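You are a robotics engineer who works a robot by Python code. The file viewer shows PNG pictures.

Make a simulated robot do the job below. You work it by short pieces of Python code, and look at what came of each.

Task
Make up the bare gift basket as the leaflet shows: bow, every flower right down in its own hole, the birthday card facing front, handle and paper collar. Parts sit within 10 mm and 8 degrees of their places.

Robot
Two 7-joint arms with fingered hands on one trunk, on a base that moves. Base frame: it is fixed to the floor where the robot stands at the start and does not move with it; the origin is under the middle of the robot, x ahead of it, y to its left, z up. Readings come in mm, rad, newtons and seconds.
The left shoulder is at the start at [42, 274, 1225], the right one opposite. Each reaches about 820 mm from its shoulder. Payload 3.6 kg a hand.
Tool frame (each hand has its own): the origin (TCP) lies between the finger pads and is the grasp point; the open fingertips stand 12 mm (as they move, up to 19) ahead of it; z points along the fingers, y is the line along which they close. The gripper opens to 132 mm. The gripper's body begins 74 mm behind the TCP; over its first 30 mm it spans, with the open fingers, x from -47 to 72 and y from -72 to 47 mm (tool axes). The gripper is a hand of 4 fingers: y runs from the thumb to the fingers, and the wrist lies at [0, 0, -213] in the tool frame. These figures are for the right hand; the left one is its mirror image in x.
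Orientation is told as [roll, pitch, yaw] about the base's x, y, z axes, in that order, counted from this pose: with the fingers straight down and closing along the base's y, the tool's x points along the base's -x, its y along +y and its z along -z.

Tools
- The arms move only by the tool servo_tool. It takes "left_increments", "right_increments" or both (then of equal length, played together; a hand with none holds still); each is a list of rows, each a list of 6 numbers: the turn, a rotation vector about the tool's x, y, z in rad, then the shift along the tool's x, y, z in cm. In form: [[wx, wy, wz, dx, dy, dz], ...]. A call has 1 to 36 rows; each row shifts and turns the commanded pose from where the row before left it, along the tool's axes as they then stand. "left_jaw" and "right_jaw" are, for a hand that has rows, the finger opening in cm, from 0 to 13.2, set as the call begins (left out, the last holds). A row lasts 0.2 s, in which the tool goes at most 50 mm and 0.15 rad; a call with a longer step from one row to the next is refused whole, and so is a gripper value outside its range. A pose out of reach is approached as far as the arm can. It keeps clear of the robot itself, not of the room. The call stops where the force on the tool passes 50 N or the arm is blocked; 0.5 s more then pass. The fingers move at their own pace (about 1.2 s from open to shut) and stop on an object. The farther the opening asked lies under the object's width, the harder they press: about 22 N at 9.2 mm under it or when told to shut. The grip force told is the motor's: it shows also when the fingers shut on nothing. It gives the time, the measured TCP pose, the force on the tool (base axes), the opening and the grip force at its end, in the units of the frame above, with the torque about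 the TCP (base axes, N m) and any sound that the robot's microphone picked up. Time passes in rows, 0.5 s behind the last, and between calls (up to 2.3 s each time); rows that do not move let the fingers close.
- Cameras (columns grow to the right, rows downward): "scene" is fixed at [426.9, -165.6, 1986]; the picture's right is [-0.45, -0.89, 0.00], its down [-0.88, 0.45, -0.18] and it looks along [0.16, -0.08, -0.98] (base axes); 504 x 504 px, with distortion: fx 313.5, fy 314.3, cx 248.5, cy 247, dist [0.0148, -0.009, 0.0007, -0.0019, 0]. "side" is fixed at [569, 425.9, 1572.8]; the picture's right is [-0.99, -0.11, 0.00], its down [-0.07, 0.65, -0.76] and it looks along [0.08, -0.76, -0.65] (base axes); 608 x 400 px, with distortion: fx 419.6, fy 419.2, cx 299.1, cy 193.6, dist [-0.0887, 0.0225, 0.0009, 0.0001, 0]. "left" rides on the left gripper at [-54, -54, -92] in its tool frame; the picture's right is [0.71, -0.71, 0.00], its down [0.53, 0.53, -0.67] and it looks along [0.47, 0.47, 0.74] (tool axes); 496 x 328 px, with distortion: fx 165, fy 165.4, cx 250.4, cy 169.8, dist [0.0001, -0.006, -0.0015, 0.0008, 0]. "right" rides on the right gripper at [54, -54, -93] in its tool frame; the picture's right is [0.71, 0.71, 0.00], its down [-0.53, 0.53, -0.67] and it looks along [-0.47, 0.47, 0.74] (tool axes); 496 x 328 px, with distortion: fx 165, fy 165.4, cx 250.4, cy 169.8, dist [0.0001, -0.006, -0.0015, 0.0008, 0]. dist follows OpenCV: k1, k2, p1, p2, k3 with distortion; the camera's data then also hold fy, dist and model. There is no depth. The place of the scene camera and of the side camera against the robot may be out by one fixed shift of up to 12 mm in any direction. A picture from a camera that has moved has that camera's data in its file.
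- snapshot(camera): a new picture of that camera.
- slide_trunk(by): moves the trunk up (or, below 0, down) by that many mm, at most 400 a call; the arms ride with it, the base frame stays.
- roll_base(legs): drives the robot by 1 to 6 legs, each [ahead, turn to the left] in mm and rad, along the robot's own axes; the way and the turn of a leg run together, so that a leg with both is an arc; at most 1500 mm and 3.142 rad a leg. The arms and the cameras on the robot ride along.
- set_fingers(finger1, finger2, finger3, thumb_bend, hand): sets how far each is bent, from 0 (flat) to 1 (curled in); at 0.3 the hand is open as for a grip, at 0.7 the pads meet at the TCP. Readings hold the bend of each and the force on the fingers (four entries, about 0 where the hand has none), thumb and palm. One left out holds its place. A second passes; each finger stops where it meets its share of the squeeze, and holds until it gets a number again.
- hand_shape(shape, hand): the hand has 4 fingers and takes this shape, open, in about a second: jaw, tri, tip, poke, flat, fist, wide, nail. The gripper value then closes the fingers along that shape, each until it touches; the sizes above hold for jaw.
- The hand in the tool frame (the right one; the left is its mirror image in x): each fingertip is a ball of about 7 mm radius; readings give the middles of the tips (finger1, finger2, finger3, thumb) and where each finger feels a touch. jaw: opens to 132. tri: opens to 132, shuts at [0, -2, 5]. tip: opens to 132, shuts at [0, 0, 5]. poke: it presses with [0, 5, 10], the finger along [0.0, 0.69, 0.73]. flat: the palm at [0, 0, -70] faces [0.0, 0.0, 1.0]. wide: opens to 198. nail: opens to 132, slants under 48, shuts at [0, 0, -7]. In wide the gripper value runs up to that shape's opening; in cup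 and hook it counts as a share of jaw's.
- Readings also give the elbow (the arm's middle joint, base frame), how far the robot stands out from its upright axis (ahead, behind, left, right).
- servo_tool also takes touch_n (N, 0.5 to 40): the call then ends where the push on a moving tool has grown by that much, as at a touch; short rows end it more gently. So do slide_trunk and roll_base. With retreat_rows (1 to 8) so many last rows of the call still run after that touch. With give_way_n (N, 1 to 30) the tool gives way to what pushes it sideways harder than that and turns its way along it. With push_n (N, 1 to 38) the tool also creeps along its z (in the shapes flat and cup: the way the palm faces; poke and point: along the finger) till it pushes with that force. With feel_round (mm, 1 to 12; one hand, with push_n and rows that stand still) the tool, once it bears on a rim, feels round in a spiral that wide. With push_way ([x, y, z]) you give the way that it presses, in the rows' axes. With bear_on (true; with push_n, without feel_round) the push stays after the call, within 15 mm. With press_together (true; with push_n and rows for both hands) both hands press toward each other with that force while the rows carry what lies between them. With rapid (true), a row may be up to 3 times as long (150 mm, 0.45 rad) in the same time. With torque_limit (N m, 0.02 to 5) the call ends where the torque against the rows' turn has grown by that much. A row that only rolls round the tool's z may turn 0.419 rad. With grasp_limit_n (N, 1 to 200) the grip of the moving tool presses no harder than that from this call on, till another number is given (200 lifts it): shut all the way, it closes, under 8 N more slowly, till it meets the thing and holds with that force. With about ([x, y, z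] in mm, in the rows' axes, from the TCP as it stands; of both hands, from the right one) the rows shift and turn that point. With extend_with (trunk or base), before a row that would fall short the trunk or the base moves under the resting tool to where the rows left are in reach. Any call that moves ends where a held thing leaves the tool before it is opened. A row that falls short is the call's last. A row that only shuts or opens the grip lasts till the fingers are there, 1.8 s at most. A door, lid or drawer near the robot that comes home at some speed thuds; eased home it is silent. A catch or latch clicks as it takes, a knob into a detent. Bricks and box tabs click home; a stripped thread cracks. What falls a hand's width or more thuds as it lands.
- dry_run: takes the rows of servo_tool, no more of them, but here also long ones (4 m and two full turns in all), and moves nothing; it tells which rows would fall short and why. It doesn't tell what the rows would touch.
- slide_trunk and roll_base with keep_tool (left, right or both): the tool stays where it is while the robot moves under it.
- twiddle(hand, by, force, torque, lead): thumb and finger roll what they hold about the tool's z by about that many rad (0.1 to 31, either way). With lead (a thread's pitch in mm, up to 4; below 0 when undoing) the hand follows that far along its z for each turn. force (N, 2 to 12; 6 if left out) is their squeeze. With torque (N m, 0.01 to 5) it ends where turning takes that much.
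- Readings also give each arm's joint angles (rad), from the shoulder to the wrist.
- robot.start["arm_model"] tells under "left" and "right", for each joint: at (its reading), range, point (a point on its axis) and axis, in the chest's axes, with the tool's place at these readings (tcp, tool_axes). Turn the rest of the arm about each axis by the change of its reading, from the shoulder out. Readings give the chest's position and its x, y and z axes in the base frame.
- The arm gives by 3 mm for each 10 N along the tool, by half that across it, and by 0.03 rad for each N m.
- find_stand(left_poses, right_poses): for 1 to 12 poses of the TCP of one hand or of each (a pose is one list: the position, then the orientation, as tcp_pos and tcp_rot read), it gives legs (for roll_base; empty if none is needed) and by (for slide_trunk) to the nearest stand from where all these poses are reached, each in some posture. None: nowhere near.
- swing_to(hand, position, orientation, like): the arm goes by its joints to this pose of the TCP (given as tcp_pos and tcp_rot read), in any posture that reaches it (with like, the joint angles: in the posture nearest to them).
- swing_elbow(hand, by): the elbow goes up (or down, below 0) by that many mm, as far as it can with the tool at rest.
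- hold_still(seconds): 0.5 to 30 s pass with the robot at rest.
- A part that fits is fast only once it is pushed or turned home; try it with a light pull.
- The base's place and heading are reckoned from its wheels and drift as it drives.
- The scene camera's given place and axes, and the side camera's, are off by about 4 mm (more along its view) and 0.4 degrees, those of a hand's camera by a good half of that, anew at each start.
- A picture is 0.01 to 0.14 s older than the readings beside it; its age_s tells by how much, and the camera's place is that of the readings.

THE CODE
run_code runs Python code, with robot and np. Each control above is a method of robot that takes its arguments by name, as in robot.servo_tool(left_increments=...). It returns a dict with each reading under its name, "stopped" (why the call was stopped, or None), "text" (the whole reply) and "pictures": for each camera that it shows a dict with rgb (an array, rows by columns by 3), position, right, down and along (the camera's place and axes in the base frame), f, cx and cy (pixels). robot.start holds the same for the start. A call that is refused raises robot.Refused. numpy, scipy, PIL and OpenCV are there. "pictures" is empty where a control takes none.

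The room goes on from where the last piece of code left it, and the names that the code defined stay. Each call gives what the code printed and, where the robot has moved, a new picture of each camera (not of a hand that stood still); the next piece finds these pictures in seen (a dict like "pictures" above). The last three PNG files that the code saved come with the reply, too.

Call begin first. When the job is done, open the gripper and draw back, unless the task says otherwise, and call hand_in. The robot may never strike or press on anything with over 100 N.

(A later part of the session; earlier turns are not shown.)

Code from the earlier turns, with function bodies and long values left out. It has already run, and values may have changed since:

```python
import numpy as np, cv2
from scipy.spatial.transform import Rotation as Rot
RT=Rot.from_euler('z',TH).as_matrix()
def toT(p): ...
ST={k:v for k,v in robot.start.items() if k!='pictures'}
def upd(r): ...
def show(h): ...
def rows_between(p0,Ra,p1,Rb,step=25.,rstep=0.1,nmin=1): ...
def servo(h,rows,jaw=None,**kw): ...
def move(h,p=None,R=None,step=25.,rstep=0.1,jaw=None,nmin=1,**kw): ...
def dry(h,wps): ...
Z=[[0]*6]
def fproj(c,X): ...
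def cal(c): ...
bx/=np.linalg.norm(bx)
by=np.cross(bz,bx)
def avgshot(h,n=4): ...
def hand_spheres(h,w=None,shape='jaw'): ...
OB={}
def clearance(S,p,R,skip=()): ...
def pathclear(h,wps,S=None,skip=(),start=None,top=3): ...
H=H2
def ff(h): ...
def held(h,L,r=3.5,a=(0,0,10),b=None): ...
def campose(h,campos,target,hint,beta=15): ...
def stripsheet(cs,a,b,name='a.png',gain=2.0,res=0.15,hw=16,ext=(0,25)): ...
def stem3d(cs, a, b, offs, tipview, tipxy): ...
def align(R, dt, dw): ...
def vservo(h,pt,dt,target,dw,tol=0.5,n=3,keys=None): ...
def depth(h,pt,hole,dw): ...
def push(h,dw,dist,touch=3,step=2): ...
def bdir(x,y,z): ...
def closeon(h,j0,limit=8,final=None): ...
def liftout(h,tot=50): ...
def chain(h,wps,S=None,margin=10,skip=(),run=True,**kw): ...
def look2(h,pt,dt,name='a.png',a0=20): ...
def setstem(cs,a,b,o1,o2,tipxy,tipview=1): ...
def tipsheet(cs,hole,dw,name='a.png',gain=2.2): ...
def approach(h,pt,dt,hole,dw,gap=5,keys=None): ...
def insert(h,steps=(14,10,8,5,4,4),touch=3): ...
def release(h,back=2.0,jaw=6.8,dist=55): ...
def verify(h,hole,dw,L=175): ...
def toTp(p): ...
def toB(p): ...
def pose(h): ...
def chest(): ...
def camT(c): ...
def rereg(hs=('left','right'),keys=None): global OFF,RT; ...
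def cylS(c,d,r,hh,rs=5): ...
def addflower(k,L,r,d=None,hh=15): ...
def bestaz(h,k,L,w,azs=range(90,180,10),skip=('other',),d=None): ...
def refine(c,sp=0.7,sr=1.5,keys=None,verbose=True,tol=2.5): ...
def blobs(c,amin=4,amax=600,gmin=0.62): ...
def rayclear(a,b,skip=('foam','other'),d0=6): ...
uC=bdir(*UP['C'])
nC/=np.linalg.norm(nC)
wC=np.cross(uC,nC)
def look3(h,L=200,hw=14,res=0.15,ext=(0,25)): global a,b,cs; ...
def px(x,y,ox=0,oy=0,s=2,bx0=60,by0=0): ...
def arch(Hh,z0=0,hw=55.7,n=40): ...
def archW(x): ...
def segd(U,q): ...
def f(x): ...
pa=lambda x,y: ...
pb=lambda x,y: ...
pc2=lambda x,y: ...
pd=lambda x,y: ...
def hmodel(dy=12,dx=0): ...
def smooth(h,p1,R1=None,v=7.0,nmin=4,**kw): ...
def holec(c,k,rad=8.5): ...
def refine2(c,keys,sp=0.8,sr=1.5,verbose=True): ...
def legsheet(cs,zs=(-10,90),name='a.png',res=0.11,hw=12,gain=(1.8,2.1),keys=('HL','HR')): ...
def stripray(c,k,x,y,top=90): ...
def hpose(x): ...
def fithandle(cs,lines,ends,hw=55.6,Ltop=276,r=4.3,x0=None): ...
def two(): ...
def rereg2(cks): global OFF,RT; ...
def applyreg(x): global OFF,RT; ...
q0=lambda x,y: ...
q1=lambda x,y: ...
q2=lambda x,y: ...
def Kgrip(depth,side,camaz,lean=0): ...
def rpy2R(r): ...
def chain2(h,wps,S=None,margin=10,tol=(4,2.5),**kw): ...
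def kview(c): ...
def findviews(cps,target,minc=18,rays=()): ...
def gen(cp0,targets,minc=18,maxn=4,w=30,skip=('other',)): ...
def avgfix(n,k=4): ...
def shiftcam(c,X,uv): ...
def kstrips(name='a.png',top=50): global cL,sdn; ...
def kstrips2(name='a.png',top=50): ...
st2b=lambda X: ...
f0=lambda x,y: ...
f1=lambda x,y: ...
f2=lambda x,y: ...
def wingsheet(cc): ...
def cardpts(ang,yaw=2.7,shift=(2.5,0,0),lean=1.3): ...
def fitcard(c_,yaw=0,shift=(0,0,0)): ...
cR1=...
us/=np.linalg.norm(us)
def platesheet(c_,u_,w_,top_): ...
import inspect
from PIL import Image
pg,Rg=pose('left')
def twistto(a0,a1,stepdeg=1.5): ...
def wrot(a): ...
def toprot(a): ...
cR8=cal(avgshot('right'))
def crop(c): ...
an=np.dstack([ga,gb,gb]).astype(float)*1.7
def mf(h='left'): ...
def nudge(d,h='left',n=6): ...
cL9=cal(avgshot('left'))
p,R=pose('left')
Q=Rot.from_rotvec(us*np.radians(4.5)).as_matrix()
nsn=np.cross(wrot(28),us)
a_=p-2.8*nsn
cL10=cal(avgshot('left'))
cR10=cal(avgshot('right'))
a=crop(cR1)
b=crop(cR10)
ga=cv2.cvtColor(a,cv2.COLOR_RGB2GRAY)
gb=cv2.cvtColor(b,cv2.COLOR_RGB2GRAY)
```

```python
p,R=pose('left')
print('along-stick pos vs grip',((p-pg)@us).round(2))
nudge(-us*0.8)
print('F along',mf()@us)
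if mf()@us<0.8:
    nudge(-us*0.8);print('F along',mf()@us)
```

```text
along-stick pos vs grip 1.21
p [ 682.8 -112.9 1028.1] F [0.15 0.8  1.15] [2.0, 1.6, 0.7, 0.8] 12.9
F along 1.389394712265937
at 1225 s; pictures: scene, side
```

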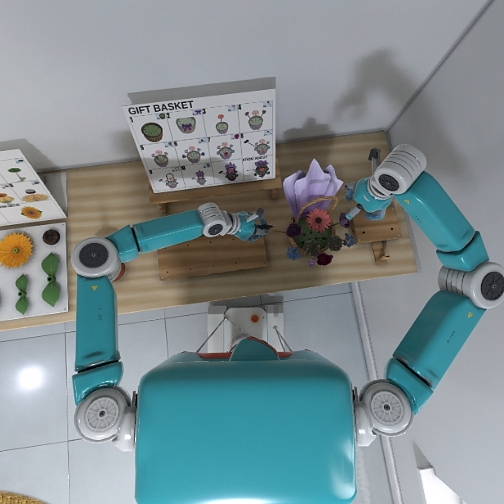

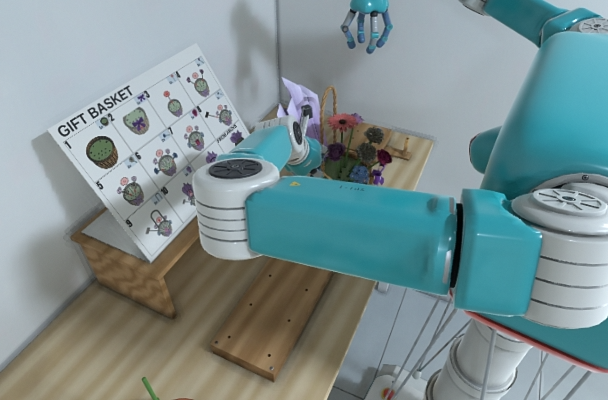

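```python
nudge(us*0.4)
for j in (1.3,1.7,2.2,3.0,4.2):
    r=servo('left',Z*2,j);print(j,ST['left_width'],ff('left'),mf().round(1))
cL11=cal(avgshot('left'))
a=platesheet(cL11,us,wrot(32.5),toprot(32.5))
upd(robot.hold_still(seconds=10))
cL12=cal(avgshot('left'))
b=platesheet(cL12,us,wrot(32.5),toprot(32.5))
Image.fromarray(np.vstack([a,b])).save('ps.png')
```

```text
p [ 683.1 -111.3 1028.4] F [-0.01  0.17  0.31] [1.8, 1.5, 0.6, 0.7] 12.6
1.3 12.8 [0.5, 0.5, 0.2, 0.3] [0.  0.2 0.3]
1.7 17.2 [0.0, 0.0, 0.0, 0.1] [-0.   0.1  0. ]
2.2 22.5 [0.0, 0.0, 0.1, 0.1] [-0.4 -0.3  0.2]
3.0 30.4 [0.1, 0.1, 0.0, 0.0] [0.1 0.1 0.1]
4.2 42.0 [0.1, 0.1, 0.0, 0.1] [0.  0.3 0.1]
at 1242 s; pictures: scene, left, side, ps.png
```

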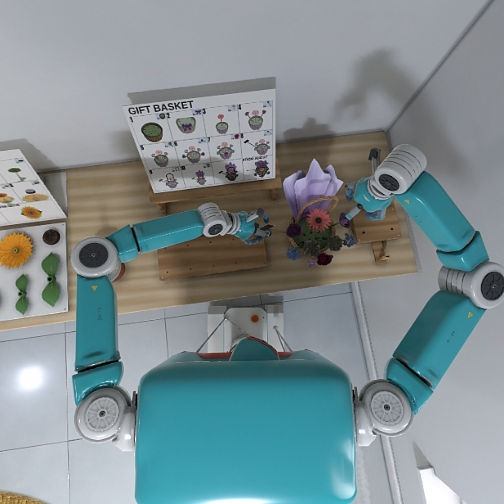

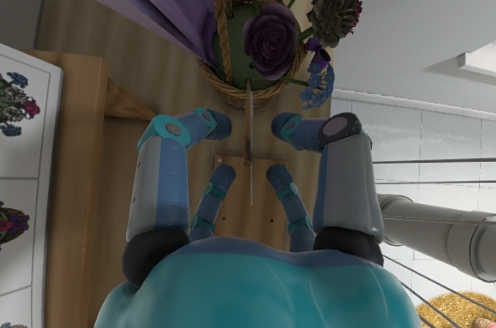

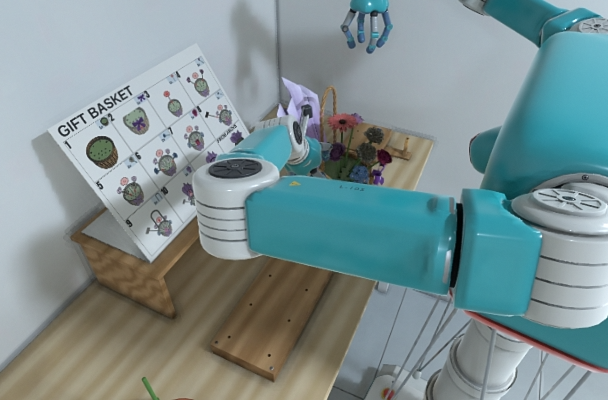

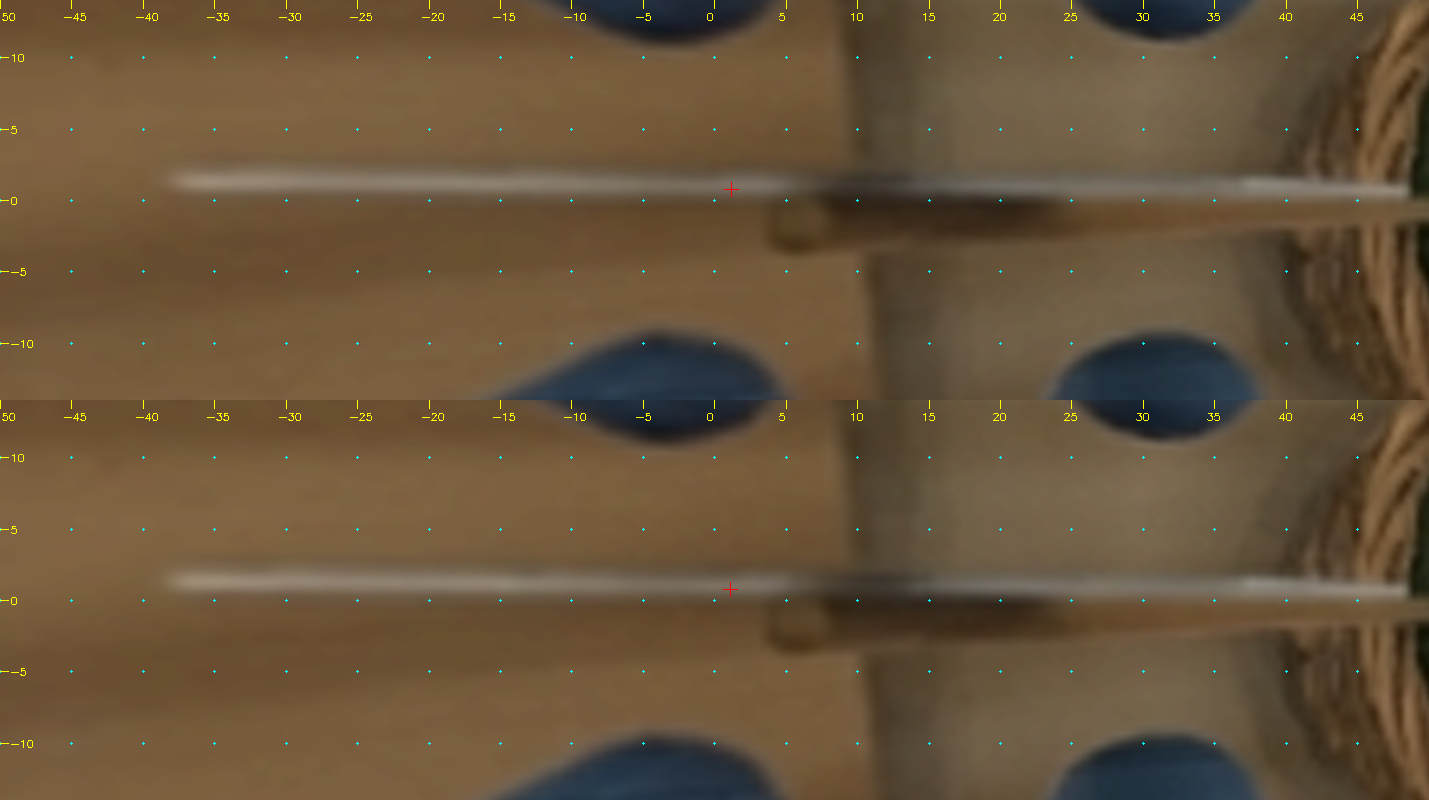

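```python
print('bx',bx,'by',by,'uC',uC,'wC',wC,'nC',nC)
wn=wrot(32.7);nn=np.cross(wn,us);print('wn',wn,'nn',nn,'az',np.degrees(np.arctan2(-nn[1],-nn[0])),'el',np.degrees(np.arcsin(nn[2])))
print('bx az',np.degrees(np.arctan2(bx[1],bx[0])))
print({k:np.round(v,1) for k,v in H.items()})
```

```text
bx [-0.025 -1.     0.   ] by [ 1.    -0.025  0.   ] uC [0.072 0.662 0.746] wC [-0.019 -0.747  0.665] nC [-0.997  0.062  0.041]
wn [ 0.116 -0.73   0.674] nn [-0.992 -0.057  0.11 ] az 3.2821747406192854 el 6.295723295652052
bx az -91.4542156064028
{'G': array([ 674.5, -300.3,  877.7]), 'PL': array([ 672.1, -275.3,  877.7]), 'PR': array([ 671.1, -325.2,  877.7]), 'WL': array([ 650.2, -287.9,  877.7]), 'WR': array([ 649.8, -311.8,  877.7]), 'BL': array([ 645.2, -261.2,  877.7]), 'BR': array([ 643.7, -338.3,  877.7]), 'M': array([ 627.5, -299.5,  877.7]), 'C': array([ 678.3, -250.5,  877.7]), 'HL': array([ 708.1, -245.3,  877.7]), 'HR': array([ 705.9, -356.2,  877.7]), 'KL': array([ 735.8, -277.2,  877.7]), 'KR': array([ 734.8, -325.5,  877.7]), 'S1': array([ 659.4, -508.3,  839.4]), 'S2': array([ 657.2, -617.7,  839.4]), 'R1': array([706.6, -17. , 836. ]), 'SK1': array([ 722.6, -538.7,  839.4]), 'SK2': array([ 721.7, -586.5,  839.4])}
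at 1242 s; pictures: none, as the robot has not moved
```

```python
p,R=pose('left');nsn=np.cross(wrot(32.5),us)
nudge(-1.1*wrot(32.5)+0.1*nsn,n=3)
for j in (2.6,1.8,1.3,0.9):
    r=servo('left',Z*2,j,grasp_limit_n=4);print(j,ST['left_width'],ff('left'),mf().round(1))
r=servo('left',Z*4,0,grasp_limit_n=4);print(ST['left_width'],ff('left'),mf().round(2))
for i in range(2):
    F=mf()
    if np.linalg.norm(F)<0.6:break
    nudge(F*0.4)
p,R=pose('left');Q=Rot.from_rotvec(-us*np.radians(2.8)).as_matrix();a_=p-2.8*nsn
servo('left',rows_between(p,R,a_+Q@(p-a_),Q@R,nmin=4)+Z*5);print(pose('left')[0].round(1),mf().round(2),ff('left'))
cL13=cal(avgshot('left'))
Image.fromarray(platesheet(cL13,us,wrot(29.7),toprot(29.7))).save('ps.png')
```

```text
p [ 683.6 -111.3 1027.9] F [ 0.23 -0.    0.02] [0.0, 0.0, 0.1, 0.0] 42.2
2.6 25.2 [0.1, 0.0, 0.1, 0.0] [0.1 0.  0.1]
1.8 17.1 [0.0, 0.0, 0.0, 0.1] [-0.1  0.   0. ]
1.3 13.7 [0.0, 0.0, 0.0, 0.1] [-0.2 -0.2  0.2]
0.9 11.5 [1.2, 0.8, 0.7, 0.6] [-0.  -0.   0.2]
12.3 [1.6, 1.3, 1.0, 0.8] [-0.15 -0.29  0.16]
[ 683.4 -111.8 1027.7] [-0.18  0.15  0.2 ] [1.9, 1.8, 1.6, 1.3]
at 1251 s; pictures: scene, left, side, ps.png
```

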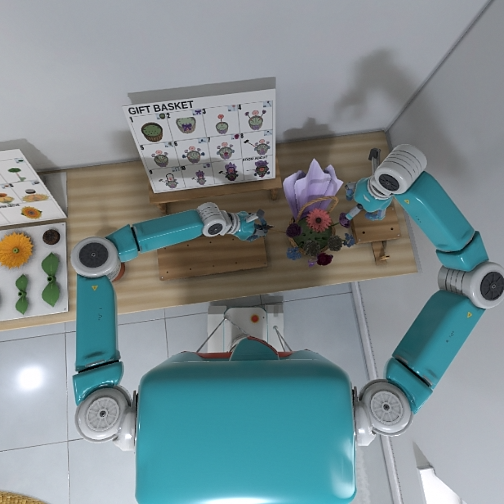

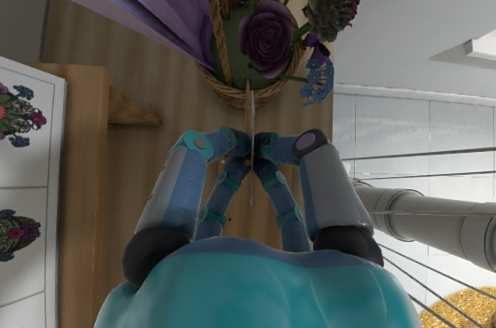

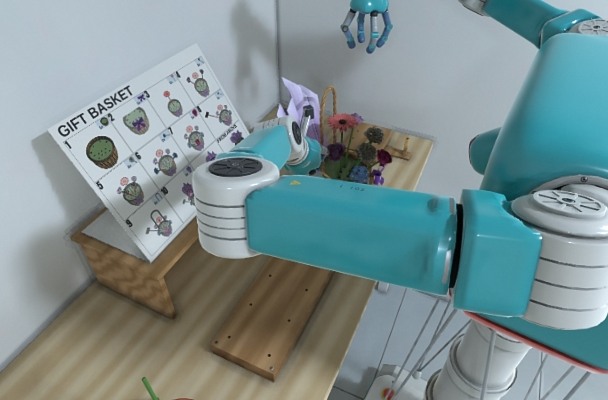

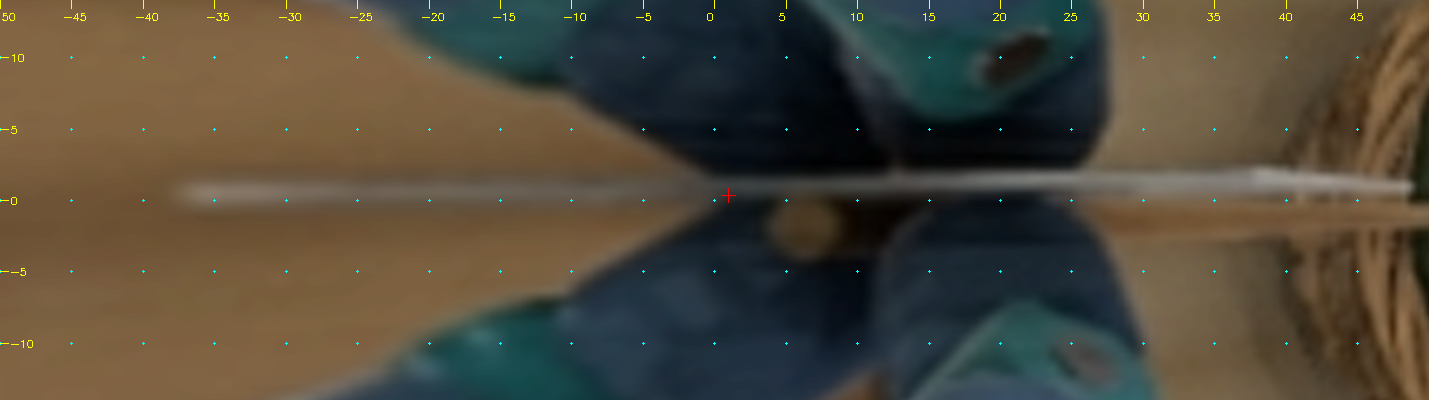

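```python
for j in (1.3,1.7,2.2,3.0,4.2):
    r=servo('left',Z*2,j);print(j,ST['left_width'],ff('left'),mf().round(1))
cL14=cal(avgshot('left'))
a=platesheet(cL14,us,wrot(29.7),toprot(29.7))
upd(robot.hold_still(seconds=15))
cL15=cal(avgshot('left'))
b=platesheet(cL15,us,wrot(29.7),toprot(29.7))
Image.fromarray(np.vstack([a,b])).save('ps.png')
```

```text
1.3 13.2 [0.3, 0.6, 0.3, 0.4] [0.4 0.  0.1]
1.7 16.4 [0.1, 0.1, 0.0, 0.0] [-0.  0. -0.]
2.2 21.8 [0.1, 0.1, 0.0, 0.1] [ 0.3 -0.1 -0.1]
3.0 30.3 [0.1, 0.1, 0.0, 0.1] [-0.   0.1 -0. ]
4.2 42.0 [0.1, 0.0, 0.0, 0.1] [ 0.   0.  -0.1]
at 1271 s; pictures: scene, left, side, ps.png
```

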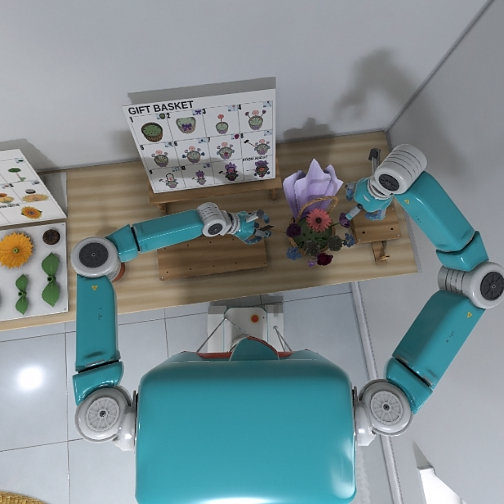

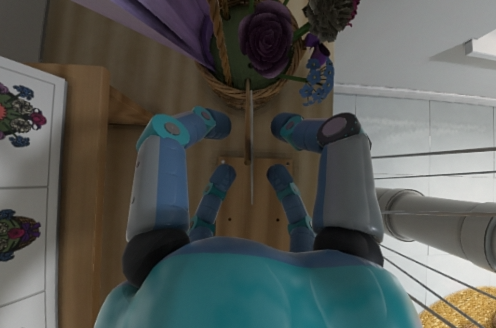

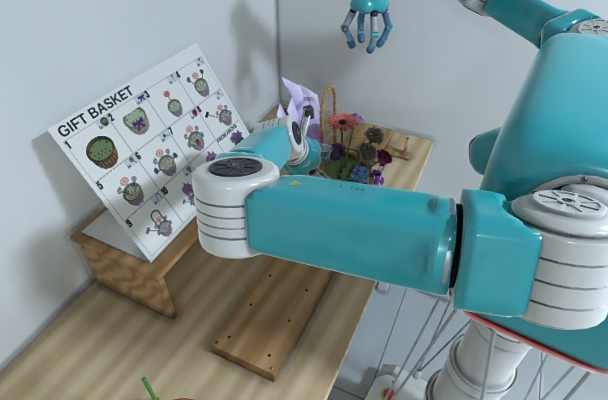

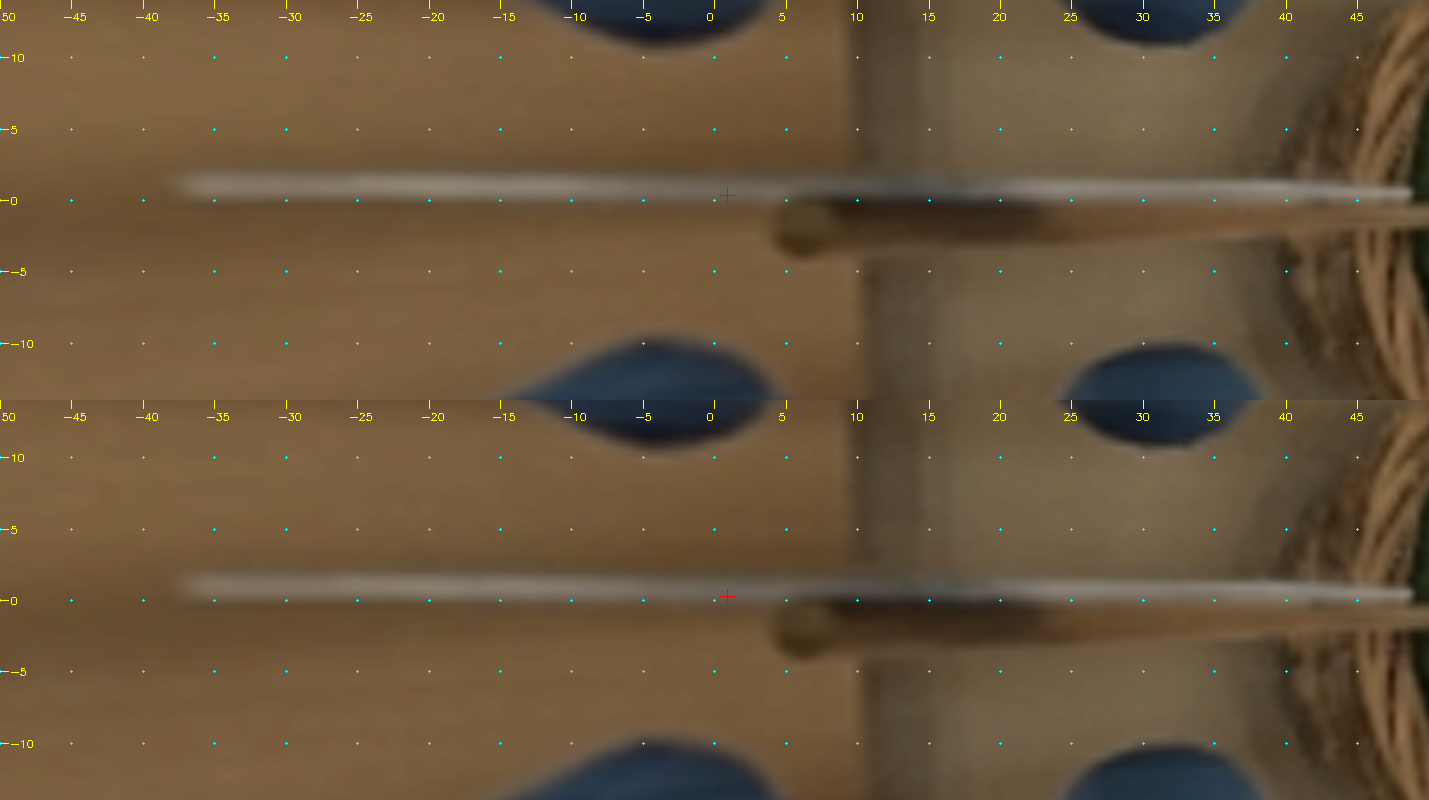

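```python
p,R=pose('left')
r=move('left',p+us*45,R,step=5,touch_n=2);show('left')
if not r['stopped']:
    r=move('left',p+us*110,R,step=12);show('left')
cL16=cal(avgshot('left'));cR16=cal(avgshot('right'))
Image.fromarray(np.vstack([cv2.resize(c['rgb'],None,fx=2.5,fy=2.5,interpolation=cv2.INTER_CUBIC) for c in (cL16,cR16)])).save('r.png')
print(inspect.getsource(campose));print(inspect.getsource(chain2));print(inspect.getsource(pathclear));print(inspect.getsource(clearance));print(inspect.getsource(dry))
print(type(OB), len(OB))
```

```text
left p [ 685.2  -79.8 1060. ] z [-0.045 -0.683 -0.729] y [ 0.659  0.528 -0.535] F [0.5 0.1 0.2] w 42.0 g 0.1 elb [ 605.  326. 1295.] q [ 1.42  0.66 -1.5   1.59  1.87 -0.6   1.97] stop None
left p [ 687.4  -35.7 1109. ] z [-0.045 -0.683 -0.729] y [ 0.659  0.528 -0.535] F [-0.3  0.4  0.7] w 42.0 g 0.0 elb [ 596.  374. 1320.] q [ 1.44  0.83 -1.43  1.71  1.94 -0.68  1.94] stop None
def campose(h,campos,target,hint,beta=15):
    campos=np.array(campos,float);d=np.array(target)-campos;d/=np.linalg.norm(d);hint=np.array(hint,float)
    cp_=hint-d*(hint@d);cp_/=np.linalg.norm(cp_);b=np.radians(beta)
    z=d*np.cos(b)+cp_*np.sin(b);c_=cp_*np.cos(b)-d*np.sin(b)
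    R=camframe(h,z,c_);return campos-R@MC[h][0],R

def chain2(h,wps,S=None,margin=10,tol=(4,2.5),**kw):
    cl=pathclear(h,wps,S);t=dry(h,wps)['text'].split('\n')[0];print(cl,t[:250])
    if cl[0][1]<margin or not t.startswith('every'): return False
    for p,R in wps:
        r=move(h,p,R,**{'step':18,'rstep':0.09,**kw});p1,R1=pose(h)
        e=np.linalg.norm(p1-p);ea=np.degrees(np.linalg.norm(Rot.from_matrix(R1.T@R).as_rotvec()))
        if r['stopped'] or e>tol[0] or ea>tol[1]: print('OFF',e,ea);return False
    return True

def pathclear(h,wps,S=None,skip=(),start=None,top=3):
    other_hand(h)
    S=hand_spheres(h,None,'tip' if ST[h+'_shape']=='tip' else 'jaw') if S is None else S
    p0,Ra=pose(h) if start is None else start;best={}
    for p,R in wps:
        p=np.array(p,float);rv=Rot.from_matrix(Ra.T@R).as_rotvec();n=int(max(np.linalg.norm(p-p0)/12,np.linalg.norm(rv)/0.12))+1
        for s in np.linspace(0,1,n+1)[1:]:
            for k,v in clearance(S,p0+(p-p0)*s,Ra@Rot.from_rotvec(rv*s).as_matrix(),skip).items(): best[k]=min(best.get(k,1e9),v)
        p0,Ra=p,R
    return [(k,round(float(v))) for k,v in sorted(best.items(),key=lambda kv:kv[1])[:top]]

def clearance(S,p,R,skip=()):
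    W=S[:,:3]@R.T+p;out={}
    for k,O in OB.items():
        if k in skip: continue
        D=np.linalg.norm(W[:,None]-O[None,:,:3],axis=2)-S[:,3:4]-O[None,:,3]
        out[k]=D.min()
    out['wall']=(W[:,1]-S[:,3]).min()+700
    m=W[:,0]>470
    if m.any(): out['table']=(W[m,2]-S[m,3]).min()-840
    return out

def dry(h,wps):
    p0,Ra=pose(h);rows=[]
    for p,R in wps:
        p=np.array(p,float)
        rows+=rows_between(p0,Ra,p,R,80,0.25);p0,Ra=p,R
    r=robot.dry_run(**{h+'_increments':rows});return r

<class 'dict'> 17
at 1274 s; pictures: scene, left, side, r.png
```

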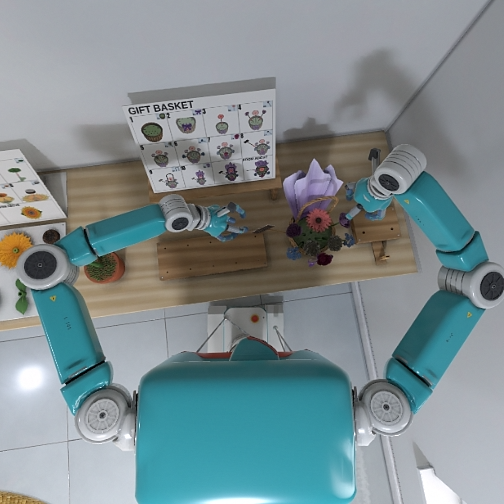

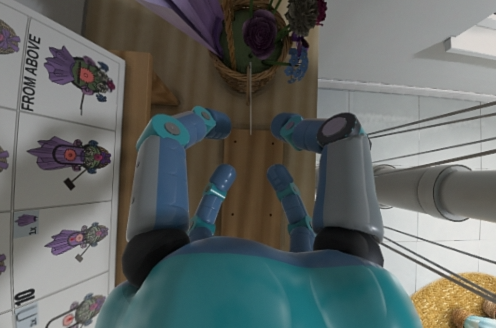

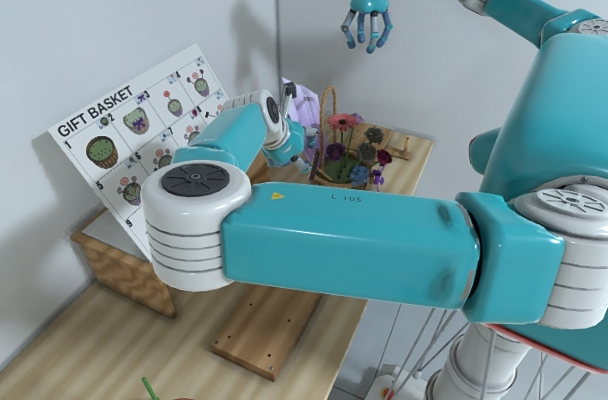

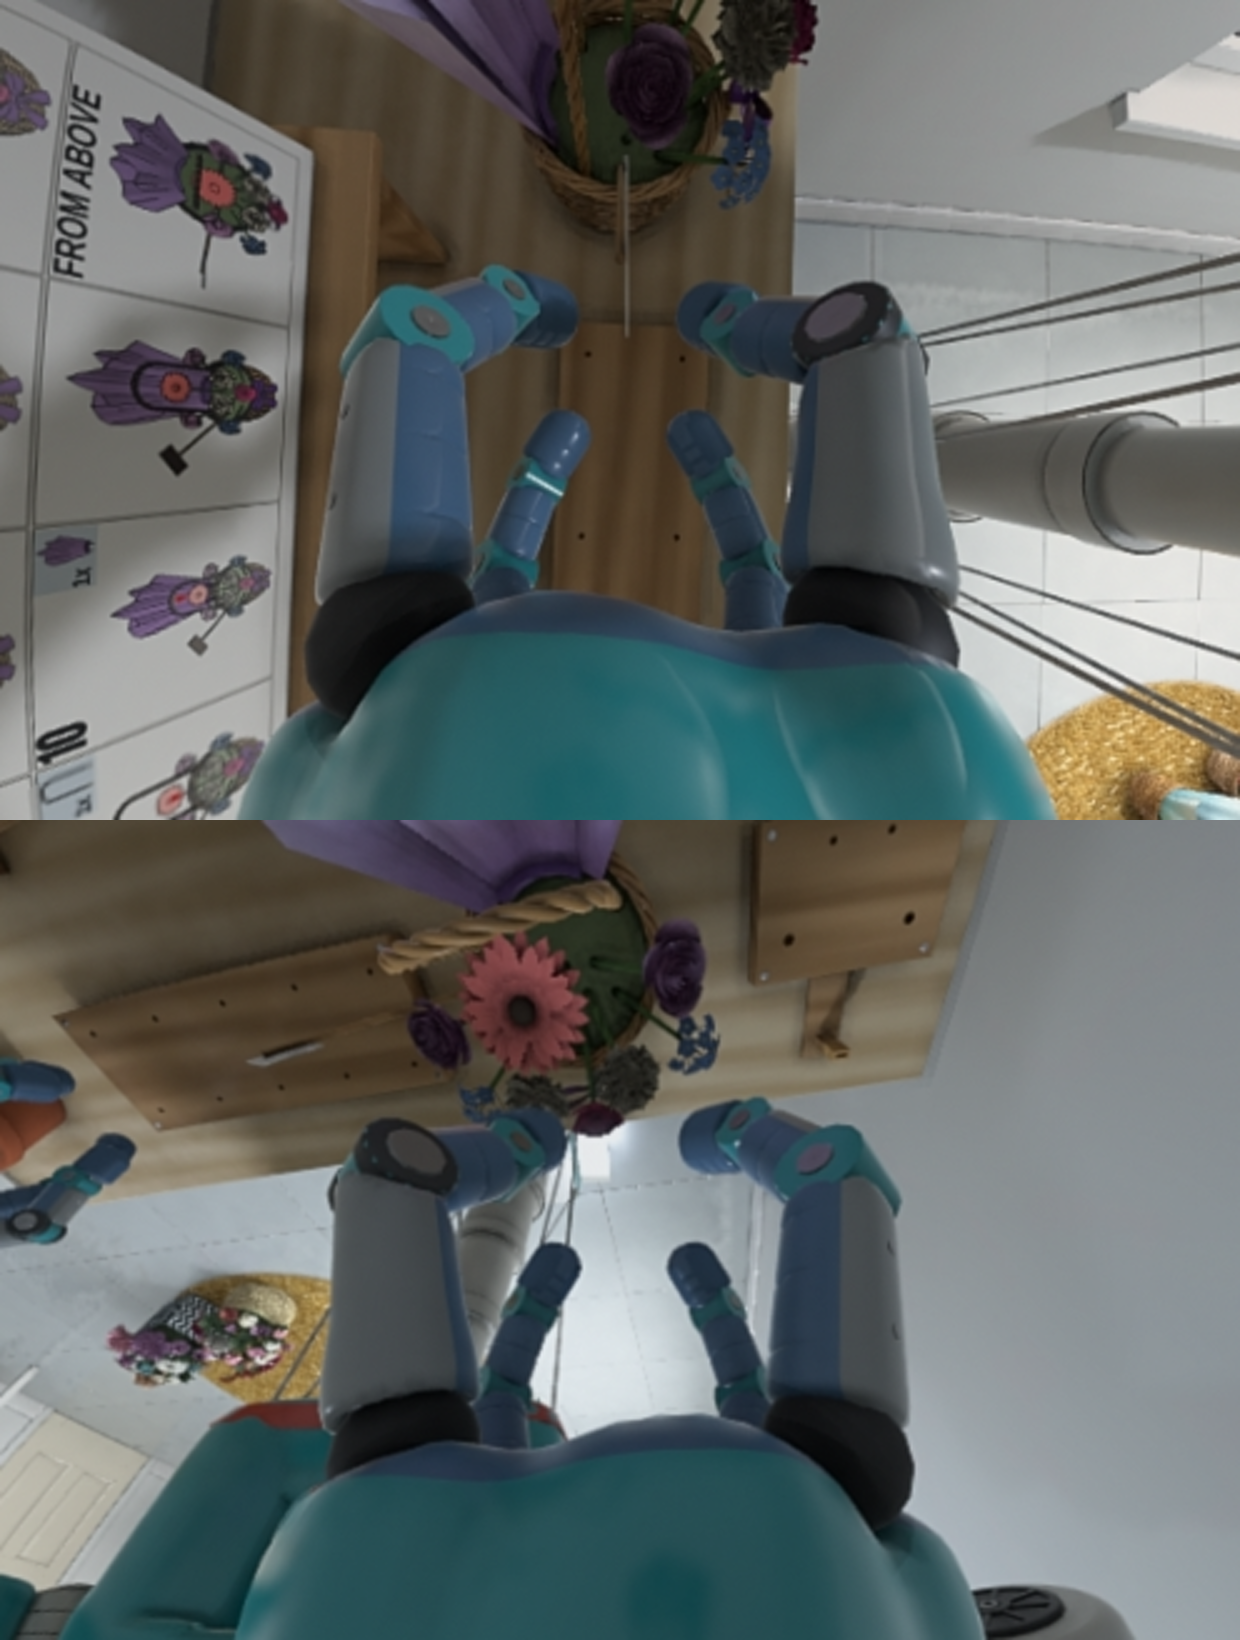

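```python
r=upd(robot.roll_base(legs=[[-200,0]]));print(r['stopped'],r['robot x, y, heading']);show('left');show('right')
print(toT(ST['chest position']))
for hint in ([0,0,1],[0,0.7,0.7],[0,1,0],[0,-0.7,0.7]):
    pv,Rv=campose('left',[400,-240,1010],[680,-285,965],hint,beta=20)
    p,R=pose('left')
    wps=[(np.array([470,-80,1080.]),Rot.from_rotvec(0.5*Rot.from_matrix(Rv@R.T).as_rotvec()).as_matrix()@R),(pv,Rv)]
    print(hint,pv.round(0),Rv[:,2].round(2),pathclear('left',wps),dry('left',wps)['text'][:200])
```

```text
None [33.7, 28.7, -0.481]
left p [ 493.3   -9.9 1107.6] z [-0.046 -0.683 -0.729] y [ 0.659  0.528 -0.536] F [ 0.6 -0.3 -0.1] w 42.0 g 0.1 elb [ 397.  403. 1322.] q [ 1.44  0.83 -1.43  1.71  1.94 -0.68  1.94] stop None
right p [ 462.3 -323.2 1228.3] z [-0.006 -0.    -1.   ] y [-0.821 -0.571  0.005] F [-0.1  0.2  0.3] w 48.4 g 0.0 elb [ 238. -468. 1340.] q [ 1.36  1.04 -0.85  1.57 -1.51  1.94  0.08] stop None
[  25.203   39.278 1296.8  ]
[0, 0, 1] [ 504. -257.  958.] [ 0.97 -0.16  0.19] [('f_M', 25), ('bow', 49), ('f_BL', 62)] left hand would fall short: row 6, 7, 8 (row 6: the arm would meet the robot's body; short by 43.0 mm and 0.175 rad; no clear posture reaches the last pose from here; with extend_with the robot looks 
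[0, 0.7, 0.7] [ 501. -282.  968.] [0.99 0.09 0.09] [('f_M', 23), ('bow', 51), ('f_WR', 65)] left hand would fall short: row 8, 9, 10 (row 8: the arm would meet the robot's body; short by 23.0 mm and 0.105 rad; no clear posture reaches the last pose from here; with extend_with the robot looks
[0, 1, 0] [ 503. -292.  993.] [ 0.97  0.19 -0.16] [('f_M', 25), ('f_WR', 57), ('f_WL', 63)] left hand would fall short: row 9, 10, 11, 12 (row 9: the arm would meet the robot's body; short by 7.0 mm and 0.035 rad; no clear posture reaches the last pose from here; with extend_with the robot l
[0, -0.7, 0.7] [ 509. -233.  968.] [ 0.92 -0.39  0.09] [('f_M', 37), ('bow', 50), ('f_BL', 50)] left hand would fall short: row 5, 6 (row 5: the arm would meet the robot's body; short by 9.0 mm and 0.035 rad; the last pose is in reach with the trunk moved by -550.0 mm; with extend_with the robot
at 1277 s; pictures: scene, right, left, side
```

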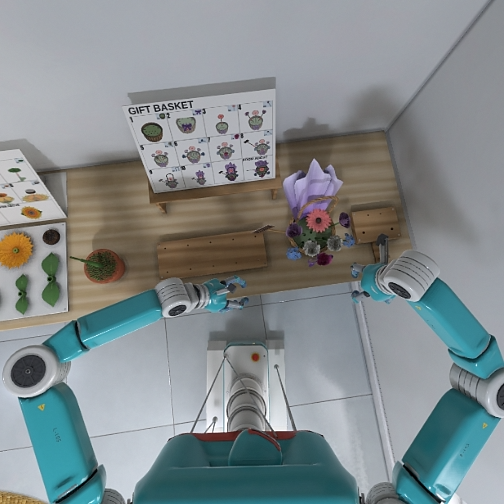

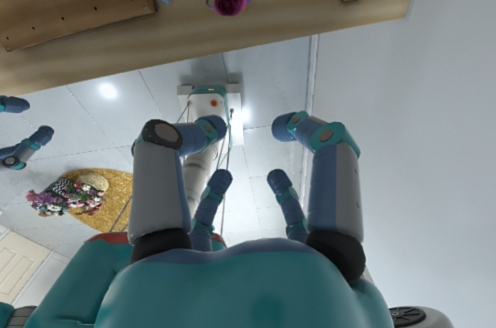

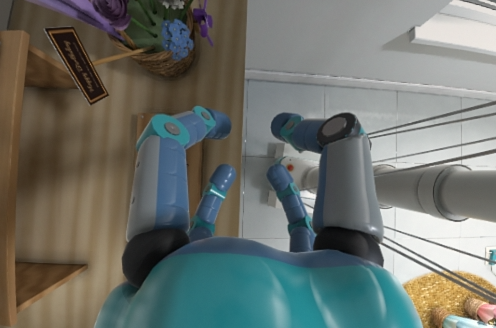

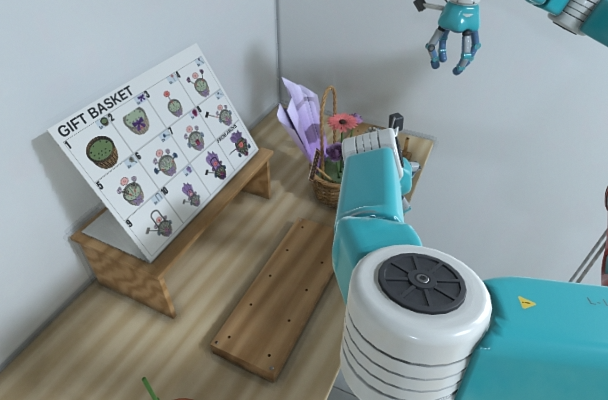

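```python
p,R=pose('left');cands=[]
for cp in ([420,-150,1040],[400,-200,1060],[430,-120,1000],[400,-230,1030]):
  for hint in ([0,0,1],[0,-0.7,0.7],[0.3,-0.8,0.3]):
    for beta in (0,-12):
      pv,Rv=campose('left',cp,[670,-285,950],hint,beta=beta)
      wps=[(pv,Rv)]
      t=dry('left',wps)['text'];cl=pathclear('left',wps)
      if t.startswith('every'): print(len(cands),cp,hint,beta,pv.round(0),Rv[:,2].round(2),cl);cands.append(wps)
```

```text
0 [420, -150, 1040] [0, -0.7, 0.7] 0 [ 504. -145.  959.] [ 0.84 -0.45 -0.3 ] [('table', 75), ('f_BL', 79), ('f_M', 107)]
1 [420, -150, 1040] [0, -0.7, 0.7] -12 [ 492. -126.  951.] [ 0.84 -0.31 -0.45] [('table', 73), ('f_BL', 93), ('bow', 122)]
2 [420, -150, 1040] [0.3, -0.8, 0.3] 0 [ 511. -138.  968.] [ 0.84 -0.45 -0.3 ] [('table', 79), ('f_BL', 80), ('f_WL', 106)]
3 [420, -150, 1040] [0.3, -0.8, 0.3] -12 [ 501. -117.  962.] [ 0.86 -0.28 -0.42] [('table', 82), ('f_BL', 95), ('f_WL', 127)]
4 [400, -200, 1060] [0.3, -0.8, 0.3] 0 [ 486. -166.  988.] [ 0.89 -0.28 -0.36] [('f_BL', 95), ('f_M', 100), ('f_WL', 102)]
5 [430, -120, 1000] [0, 0, 1] 0 [ 496. -165.  914.] [ 0.81 -0.56 -0.17] [('table', 34), ('f_BL', 75), ('bow', 91)]
6 [430, -120, 1000] [0, -0.7, 0.7] -12 [ 513. -111.  918.] [ 0.84 -0.43 -0.33] [('table', 29), ('f_BL', 88), ('bow', 118)]
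7 [430, -120, 1000] [0.3, -0.8, 0.3] 0 [ 530. -123.  939.] [ 0.81 -0.56 -0.17] [('table', 44), ('f_BL', 72), ('bow', 107)]
8 [430, -120, 1000] [0.3, -0.8, 0.3] -12 [ 522. -101.  931.] [ 0.87 -0.4  -0.3 ] [('table', 41), ('f_BL', 88), ('bow', 125)]
at 1277 s; pictures: scene, side
```

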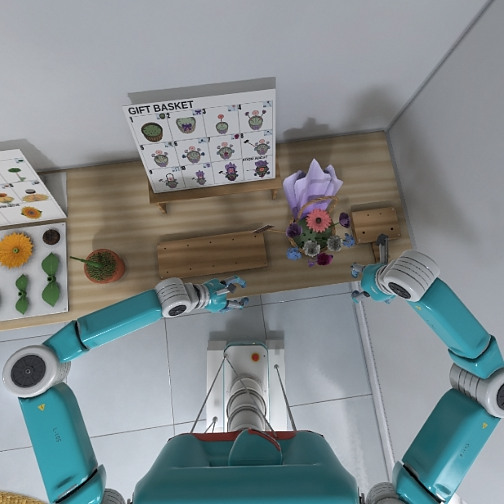

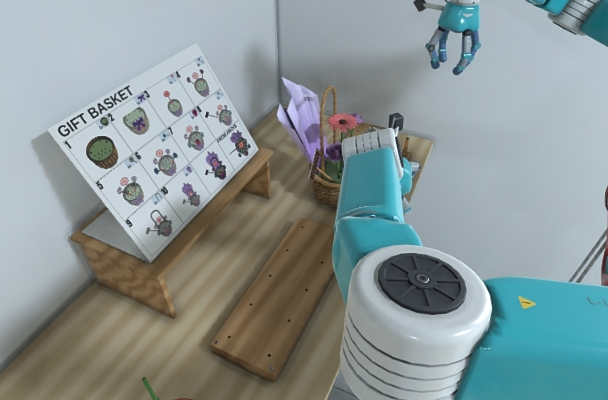

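```python
ok=chain2('left',cands[2],margin=50);print(ok);show('left')
cF1=cal(avgshot('left',6))
def vcam(c,target,up=(0,0,1),f=900,W_=1100,H_=1100,gain=1.3):
    d=np.array(target,float)-c['position'];d/=np.linalg.norm(d);rt=np.cross(d,up);rt/=np.linalg.norm(rt);dn=np.cross(d,rt)
    xs=(np.arange(W_)-W_/2)/f;ys=(np.arange(H_)-H_/2)/f;XX,YY=np.meshgrid(xs,ys)
    Pw=c['position']+300*(d+XX[...,None]*rt+YY[...,None]*dn)
    uv=fproj(c,Pw.reshape(-1,3)).reshape(H_,W_,2).astype(np.float32)
    return (cv2.remap(np.ascontiguousarray(c['rgb']),uv[...,0],uv[...,1],cv2.INTER_CUBIC).astype(float)*gain).clip(0,255).astype(np.uint8)
Image.fromarray(vcam(cF1,[670,-260,960],f=750)).save('front.png')
```

```text
[('table', 79), ('f_BL', 80), ('f_WL', 106)] every row is in reach
True
left p [ 509.3 -136.3  968.2] z [ 0.837 -0.455 -0.304] y [0.496 0.866 0.07 ] F [0.2 0.4 0.4] w 42.2 g 0.0 elb [ 273.  246. 1054.] q [ 0.66  0.01 -1.14  1.37 -0.59 -0.97  2.83] stop None
at 1280 s; pictures: scene, left, side, front.png
```

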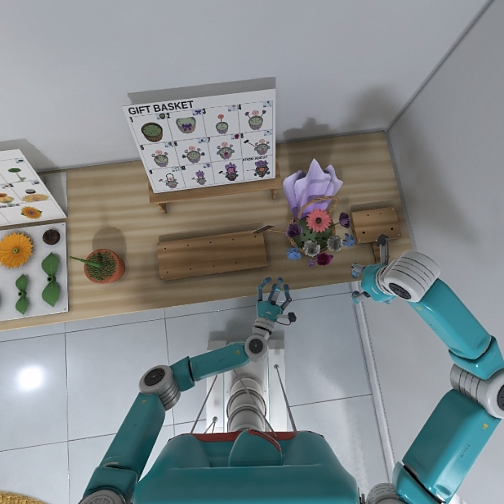

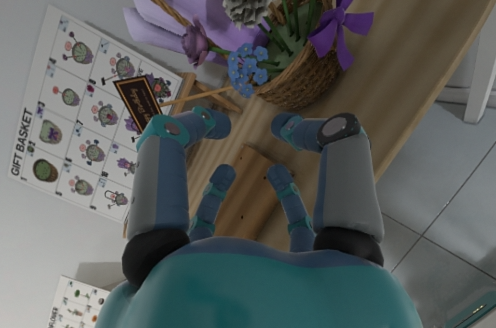

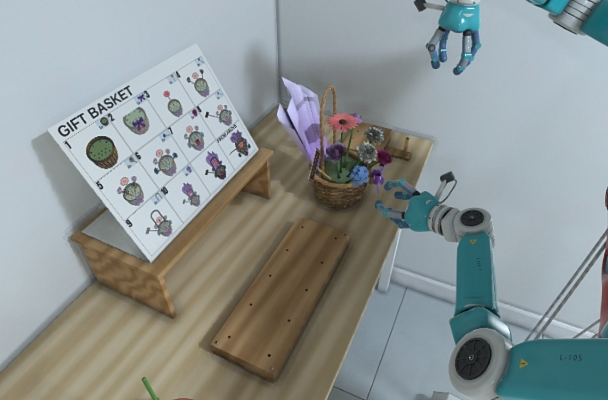

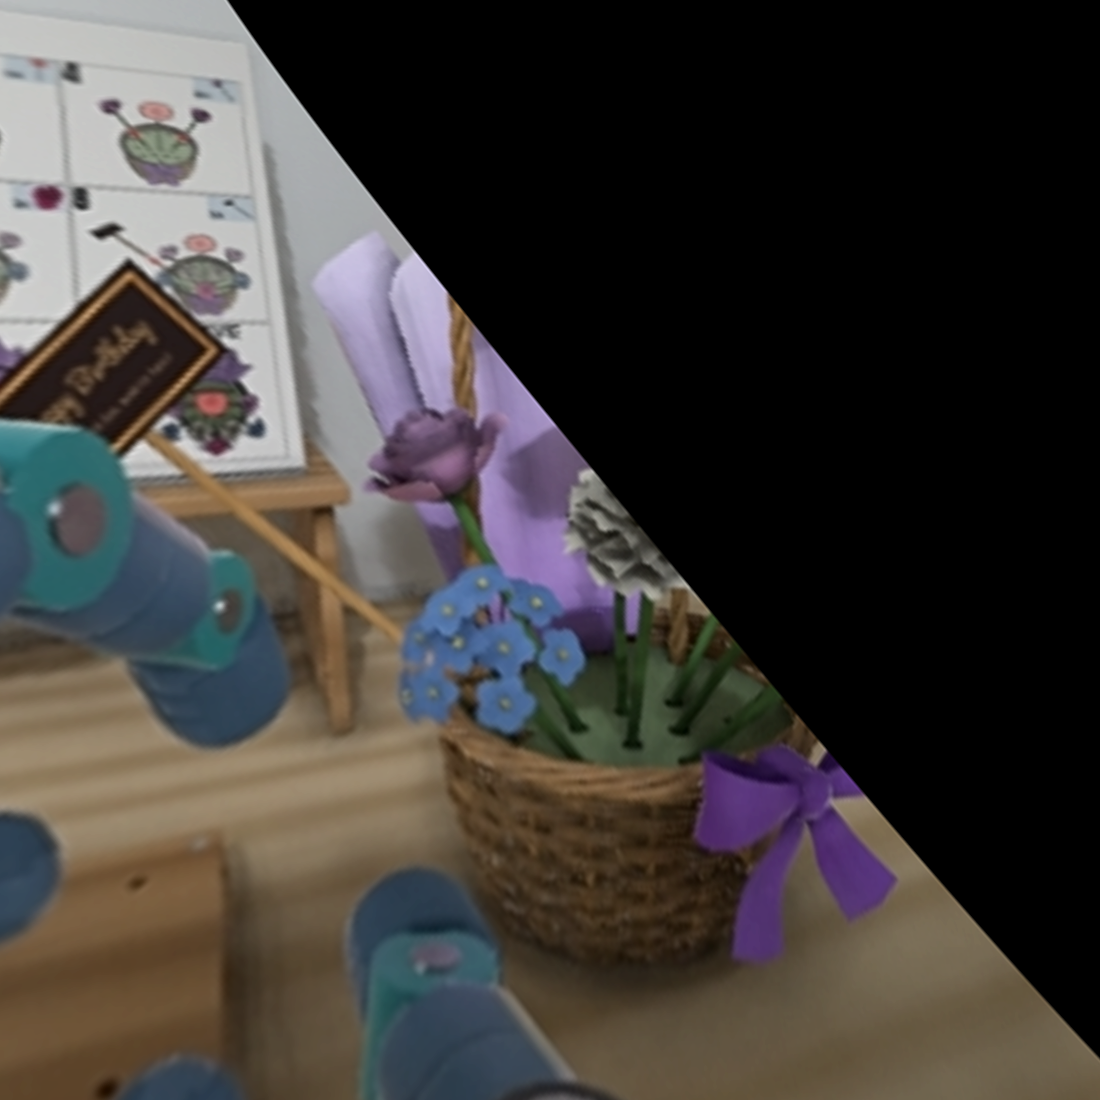

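```python
cands=[]
for cp in ([390,-150,1040],[390,-220,1030],[400,-270,1000],[400,-230,1060],[410,-180,1000]):
  for hint in ([0,-0.7,0.7],[0.3,-0.8,0.3],[0,-1,-0.2]):
    for beta in (18,28):
      pv,Rv=campose('left',cp,[670,-285,950],hint,beta=beta)
      wps=[(pv,Rv)]
      t=dry('left',wps)['text'];cl=pathclear('left',wps)
      if t.startswith('every'): print(len(cands),cp,hint,beta,pv.round(0),Rv[:,2].round(2),cl);cands.append(wps)
```

```text
0 [390, -150, 1040] [0.3, -0.8, 0.3] 18 [ 493. -166.  986.] [ 0.76 -0.64 -0.08] [('table', 81), ('f_BL', 83), ('f_M', 103)]
1 [390, -150, 1040] [0, -1, -0.2] 18 [ 503. -162. 1012.] [ 0.68 -0.67 -0.29] [('f_BL', 83), ('table', 85), ('f_WL', 102)]
2 [390, -150, 1040] [0, -1, -0.2] 28 [ 499. -181. 1009.] [ 0.55 -0.79 -0.28] [('f_BL', 74), ('table', 84), ('f_WL', 88)]
3 [390, -220, 1030] [0, -1, -0.2] 18 [ 504. -207. 1006.] [ 0.81 -0.5  -0.29] [('f_BL', 67), ('f_M', 71), ('f_WL', 74)]
4 [390, -220, 1030] [0, -1, -0.2] 28 [ 503. -227. 1002.] [ 0.71 -0.64 -0.3 ] [('f_WL', 60), ('f_M', 61), ('f_BL', 61)]
5 [400, -230, 1060] [0, -1, -0.2] 18 [ 510. -213. 1023.] [ 0.79 -0.47 -0.39] [('f_BL', 69), ('f_M', 71), ('f_WL', 73)]
6 [400, -230, 1060] [0, -1, -0.2] 28 [ 510. -233. 1019.] [ 0.69 -0.62 -0.38] [('f_WL', 59), ('f_BL', 63), ('f_M', 63)]
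7 [410, -180, 1000] [0, -1, -0.2] 18 [ 526. -185.  986.] [ 0.75 -0.63 -0.21] [('f_BL', 44), ('f_WL', 66), ('f_M', 74)]
8 [410, -180, 1000] [0, -1, -0.2] 28 [ 523. -205.  982.] [ 0.62 -0.75 -0.22] [('f_BL', 36), ('f_WL', 51), ('f_M', 61)]
at 1280 s; pictures: scene, side
```

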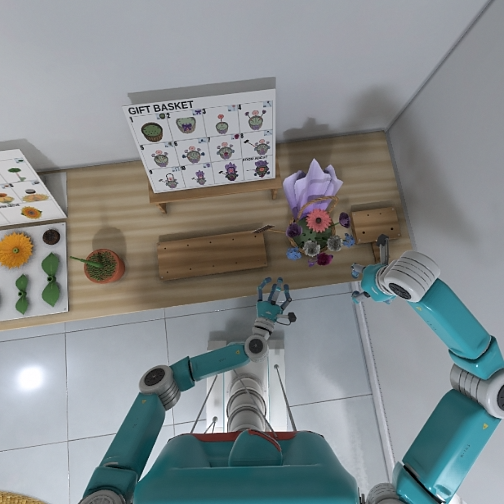

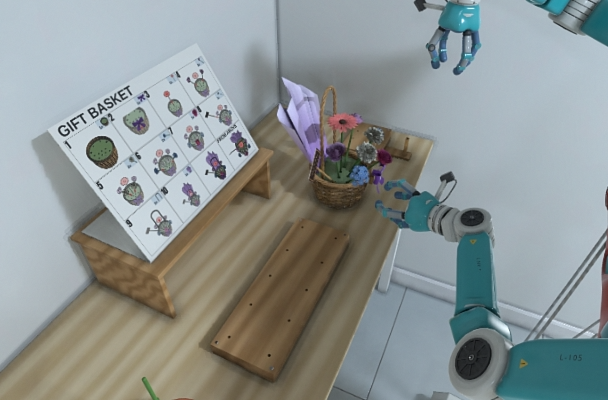

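```python
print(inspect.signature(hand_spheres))
Sw=hand_spheres('left',110,'jaw')
print(pathclear('left',cands[3],Sw))
if pathclear('left',cands[3],Sw)[0][1]>35:
    servo('left',Z*3,11.0)
    ok=chain2('left',cands[3],S=Sw,margin=35);print(ok);show('left')
    cF2=cal(avgshot('left',6))
    Image.fromarray(vcam(cF2,[670,-260,960],f=750)).save('front.png')
```

```text
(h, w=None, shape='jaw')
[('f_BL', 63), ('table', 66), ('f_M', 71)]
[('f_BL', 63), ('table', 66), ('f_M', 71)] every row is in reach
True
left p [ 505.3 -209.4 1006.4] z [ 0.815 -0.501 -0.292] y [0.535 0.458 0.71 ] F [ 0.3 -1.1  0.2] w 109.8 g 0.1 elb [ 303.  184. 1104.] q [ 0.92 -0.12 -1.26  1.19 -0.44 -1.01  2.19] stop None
at 1284 s; pictures: scene, left, side, front.png
```

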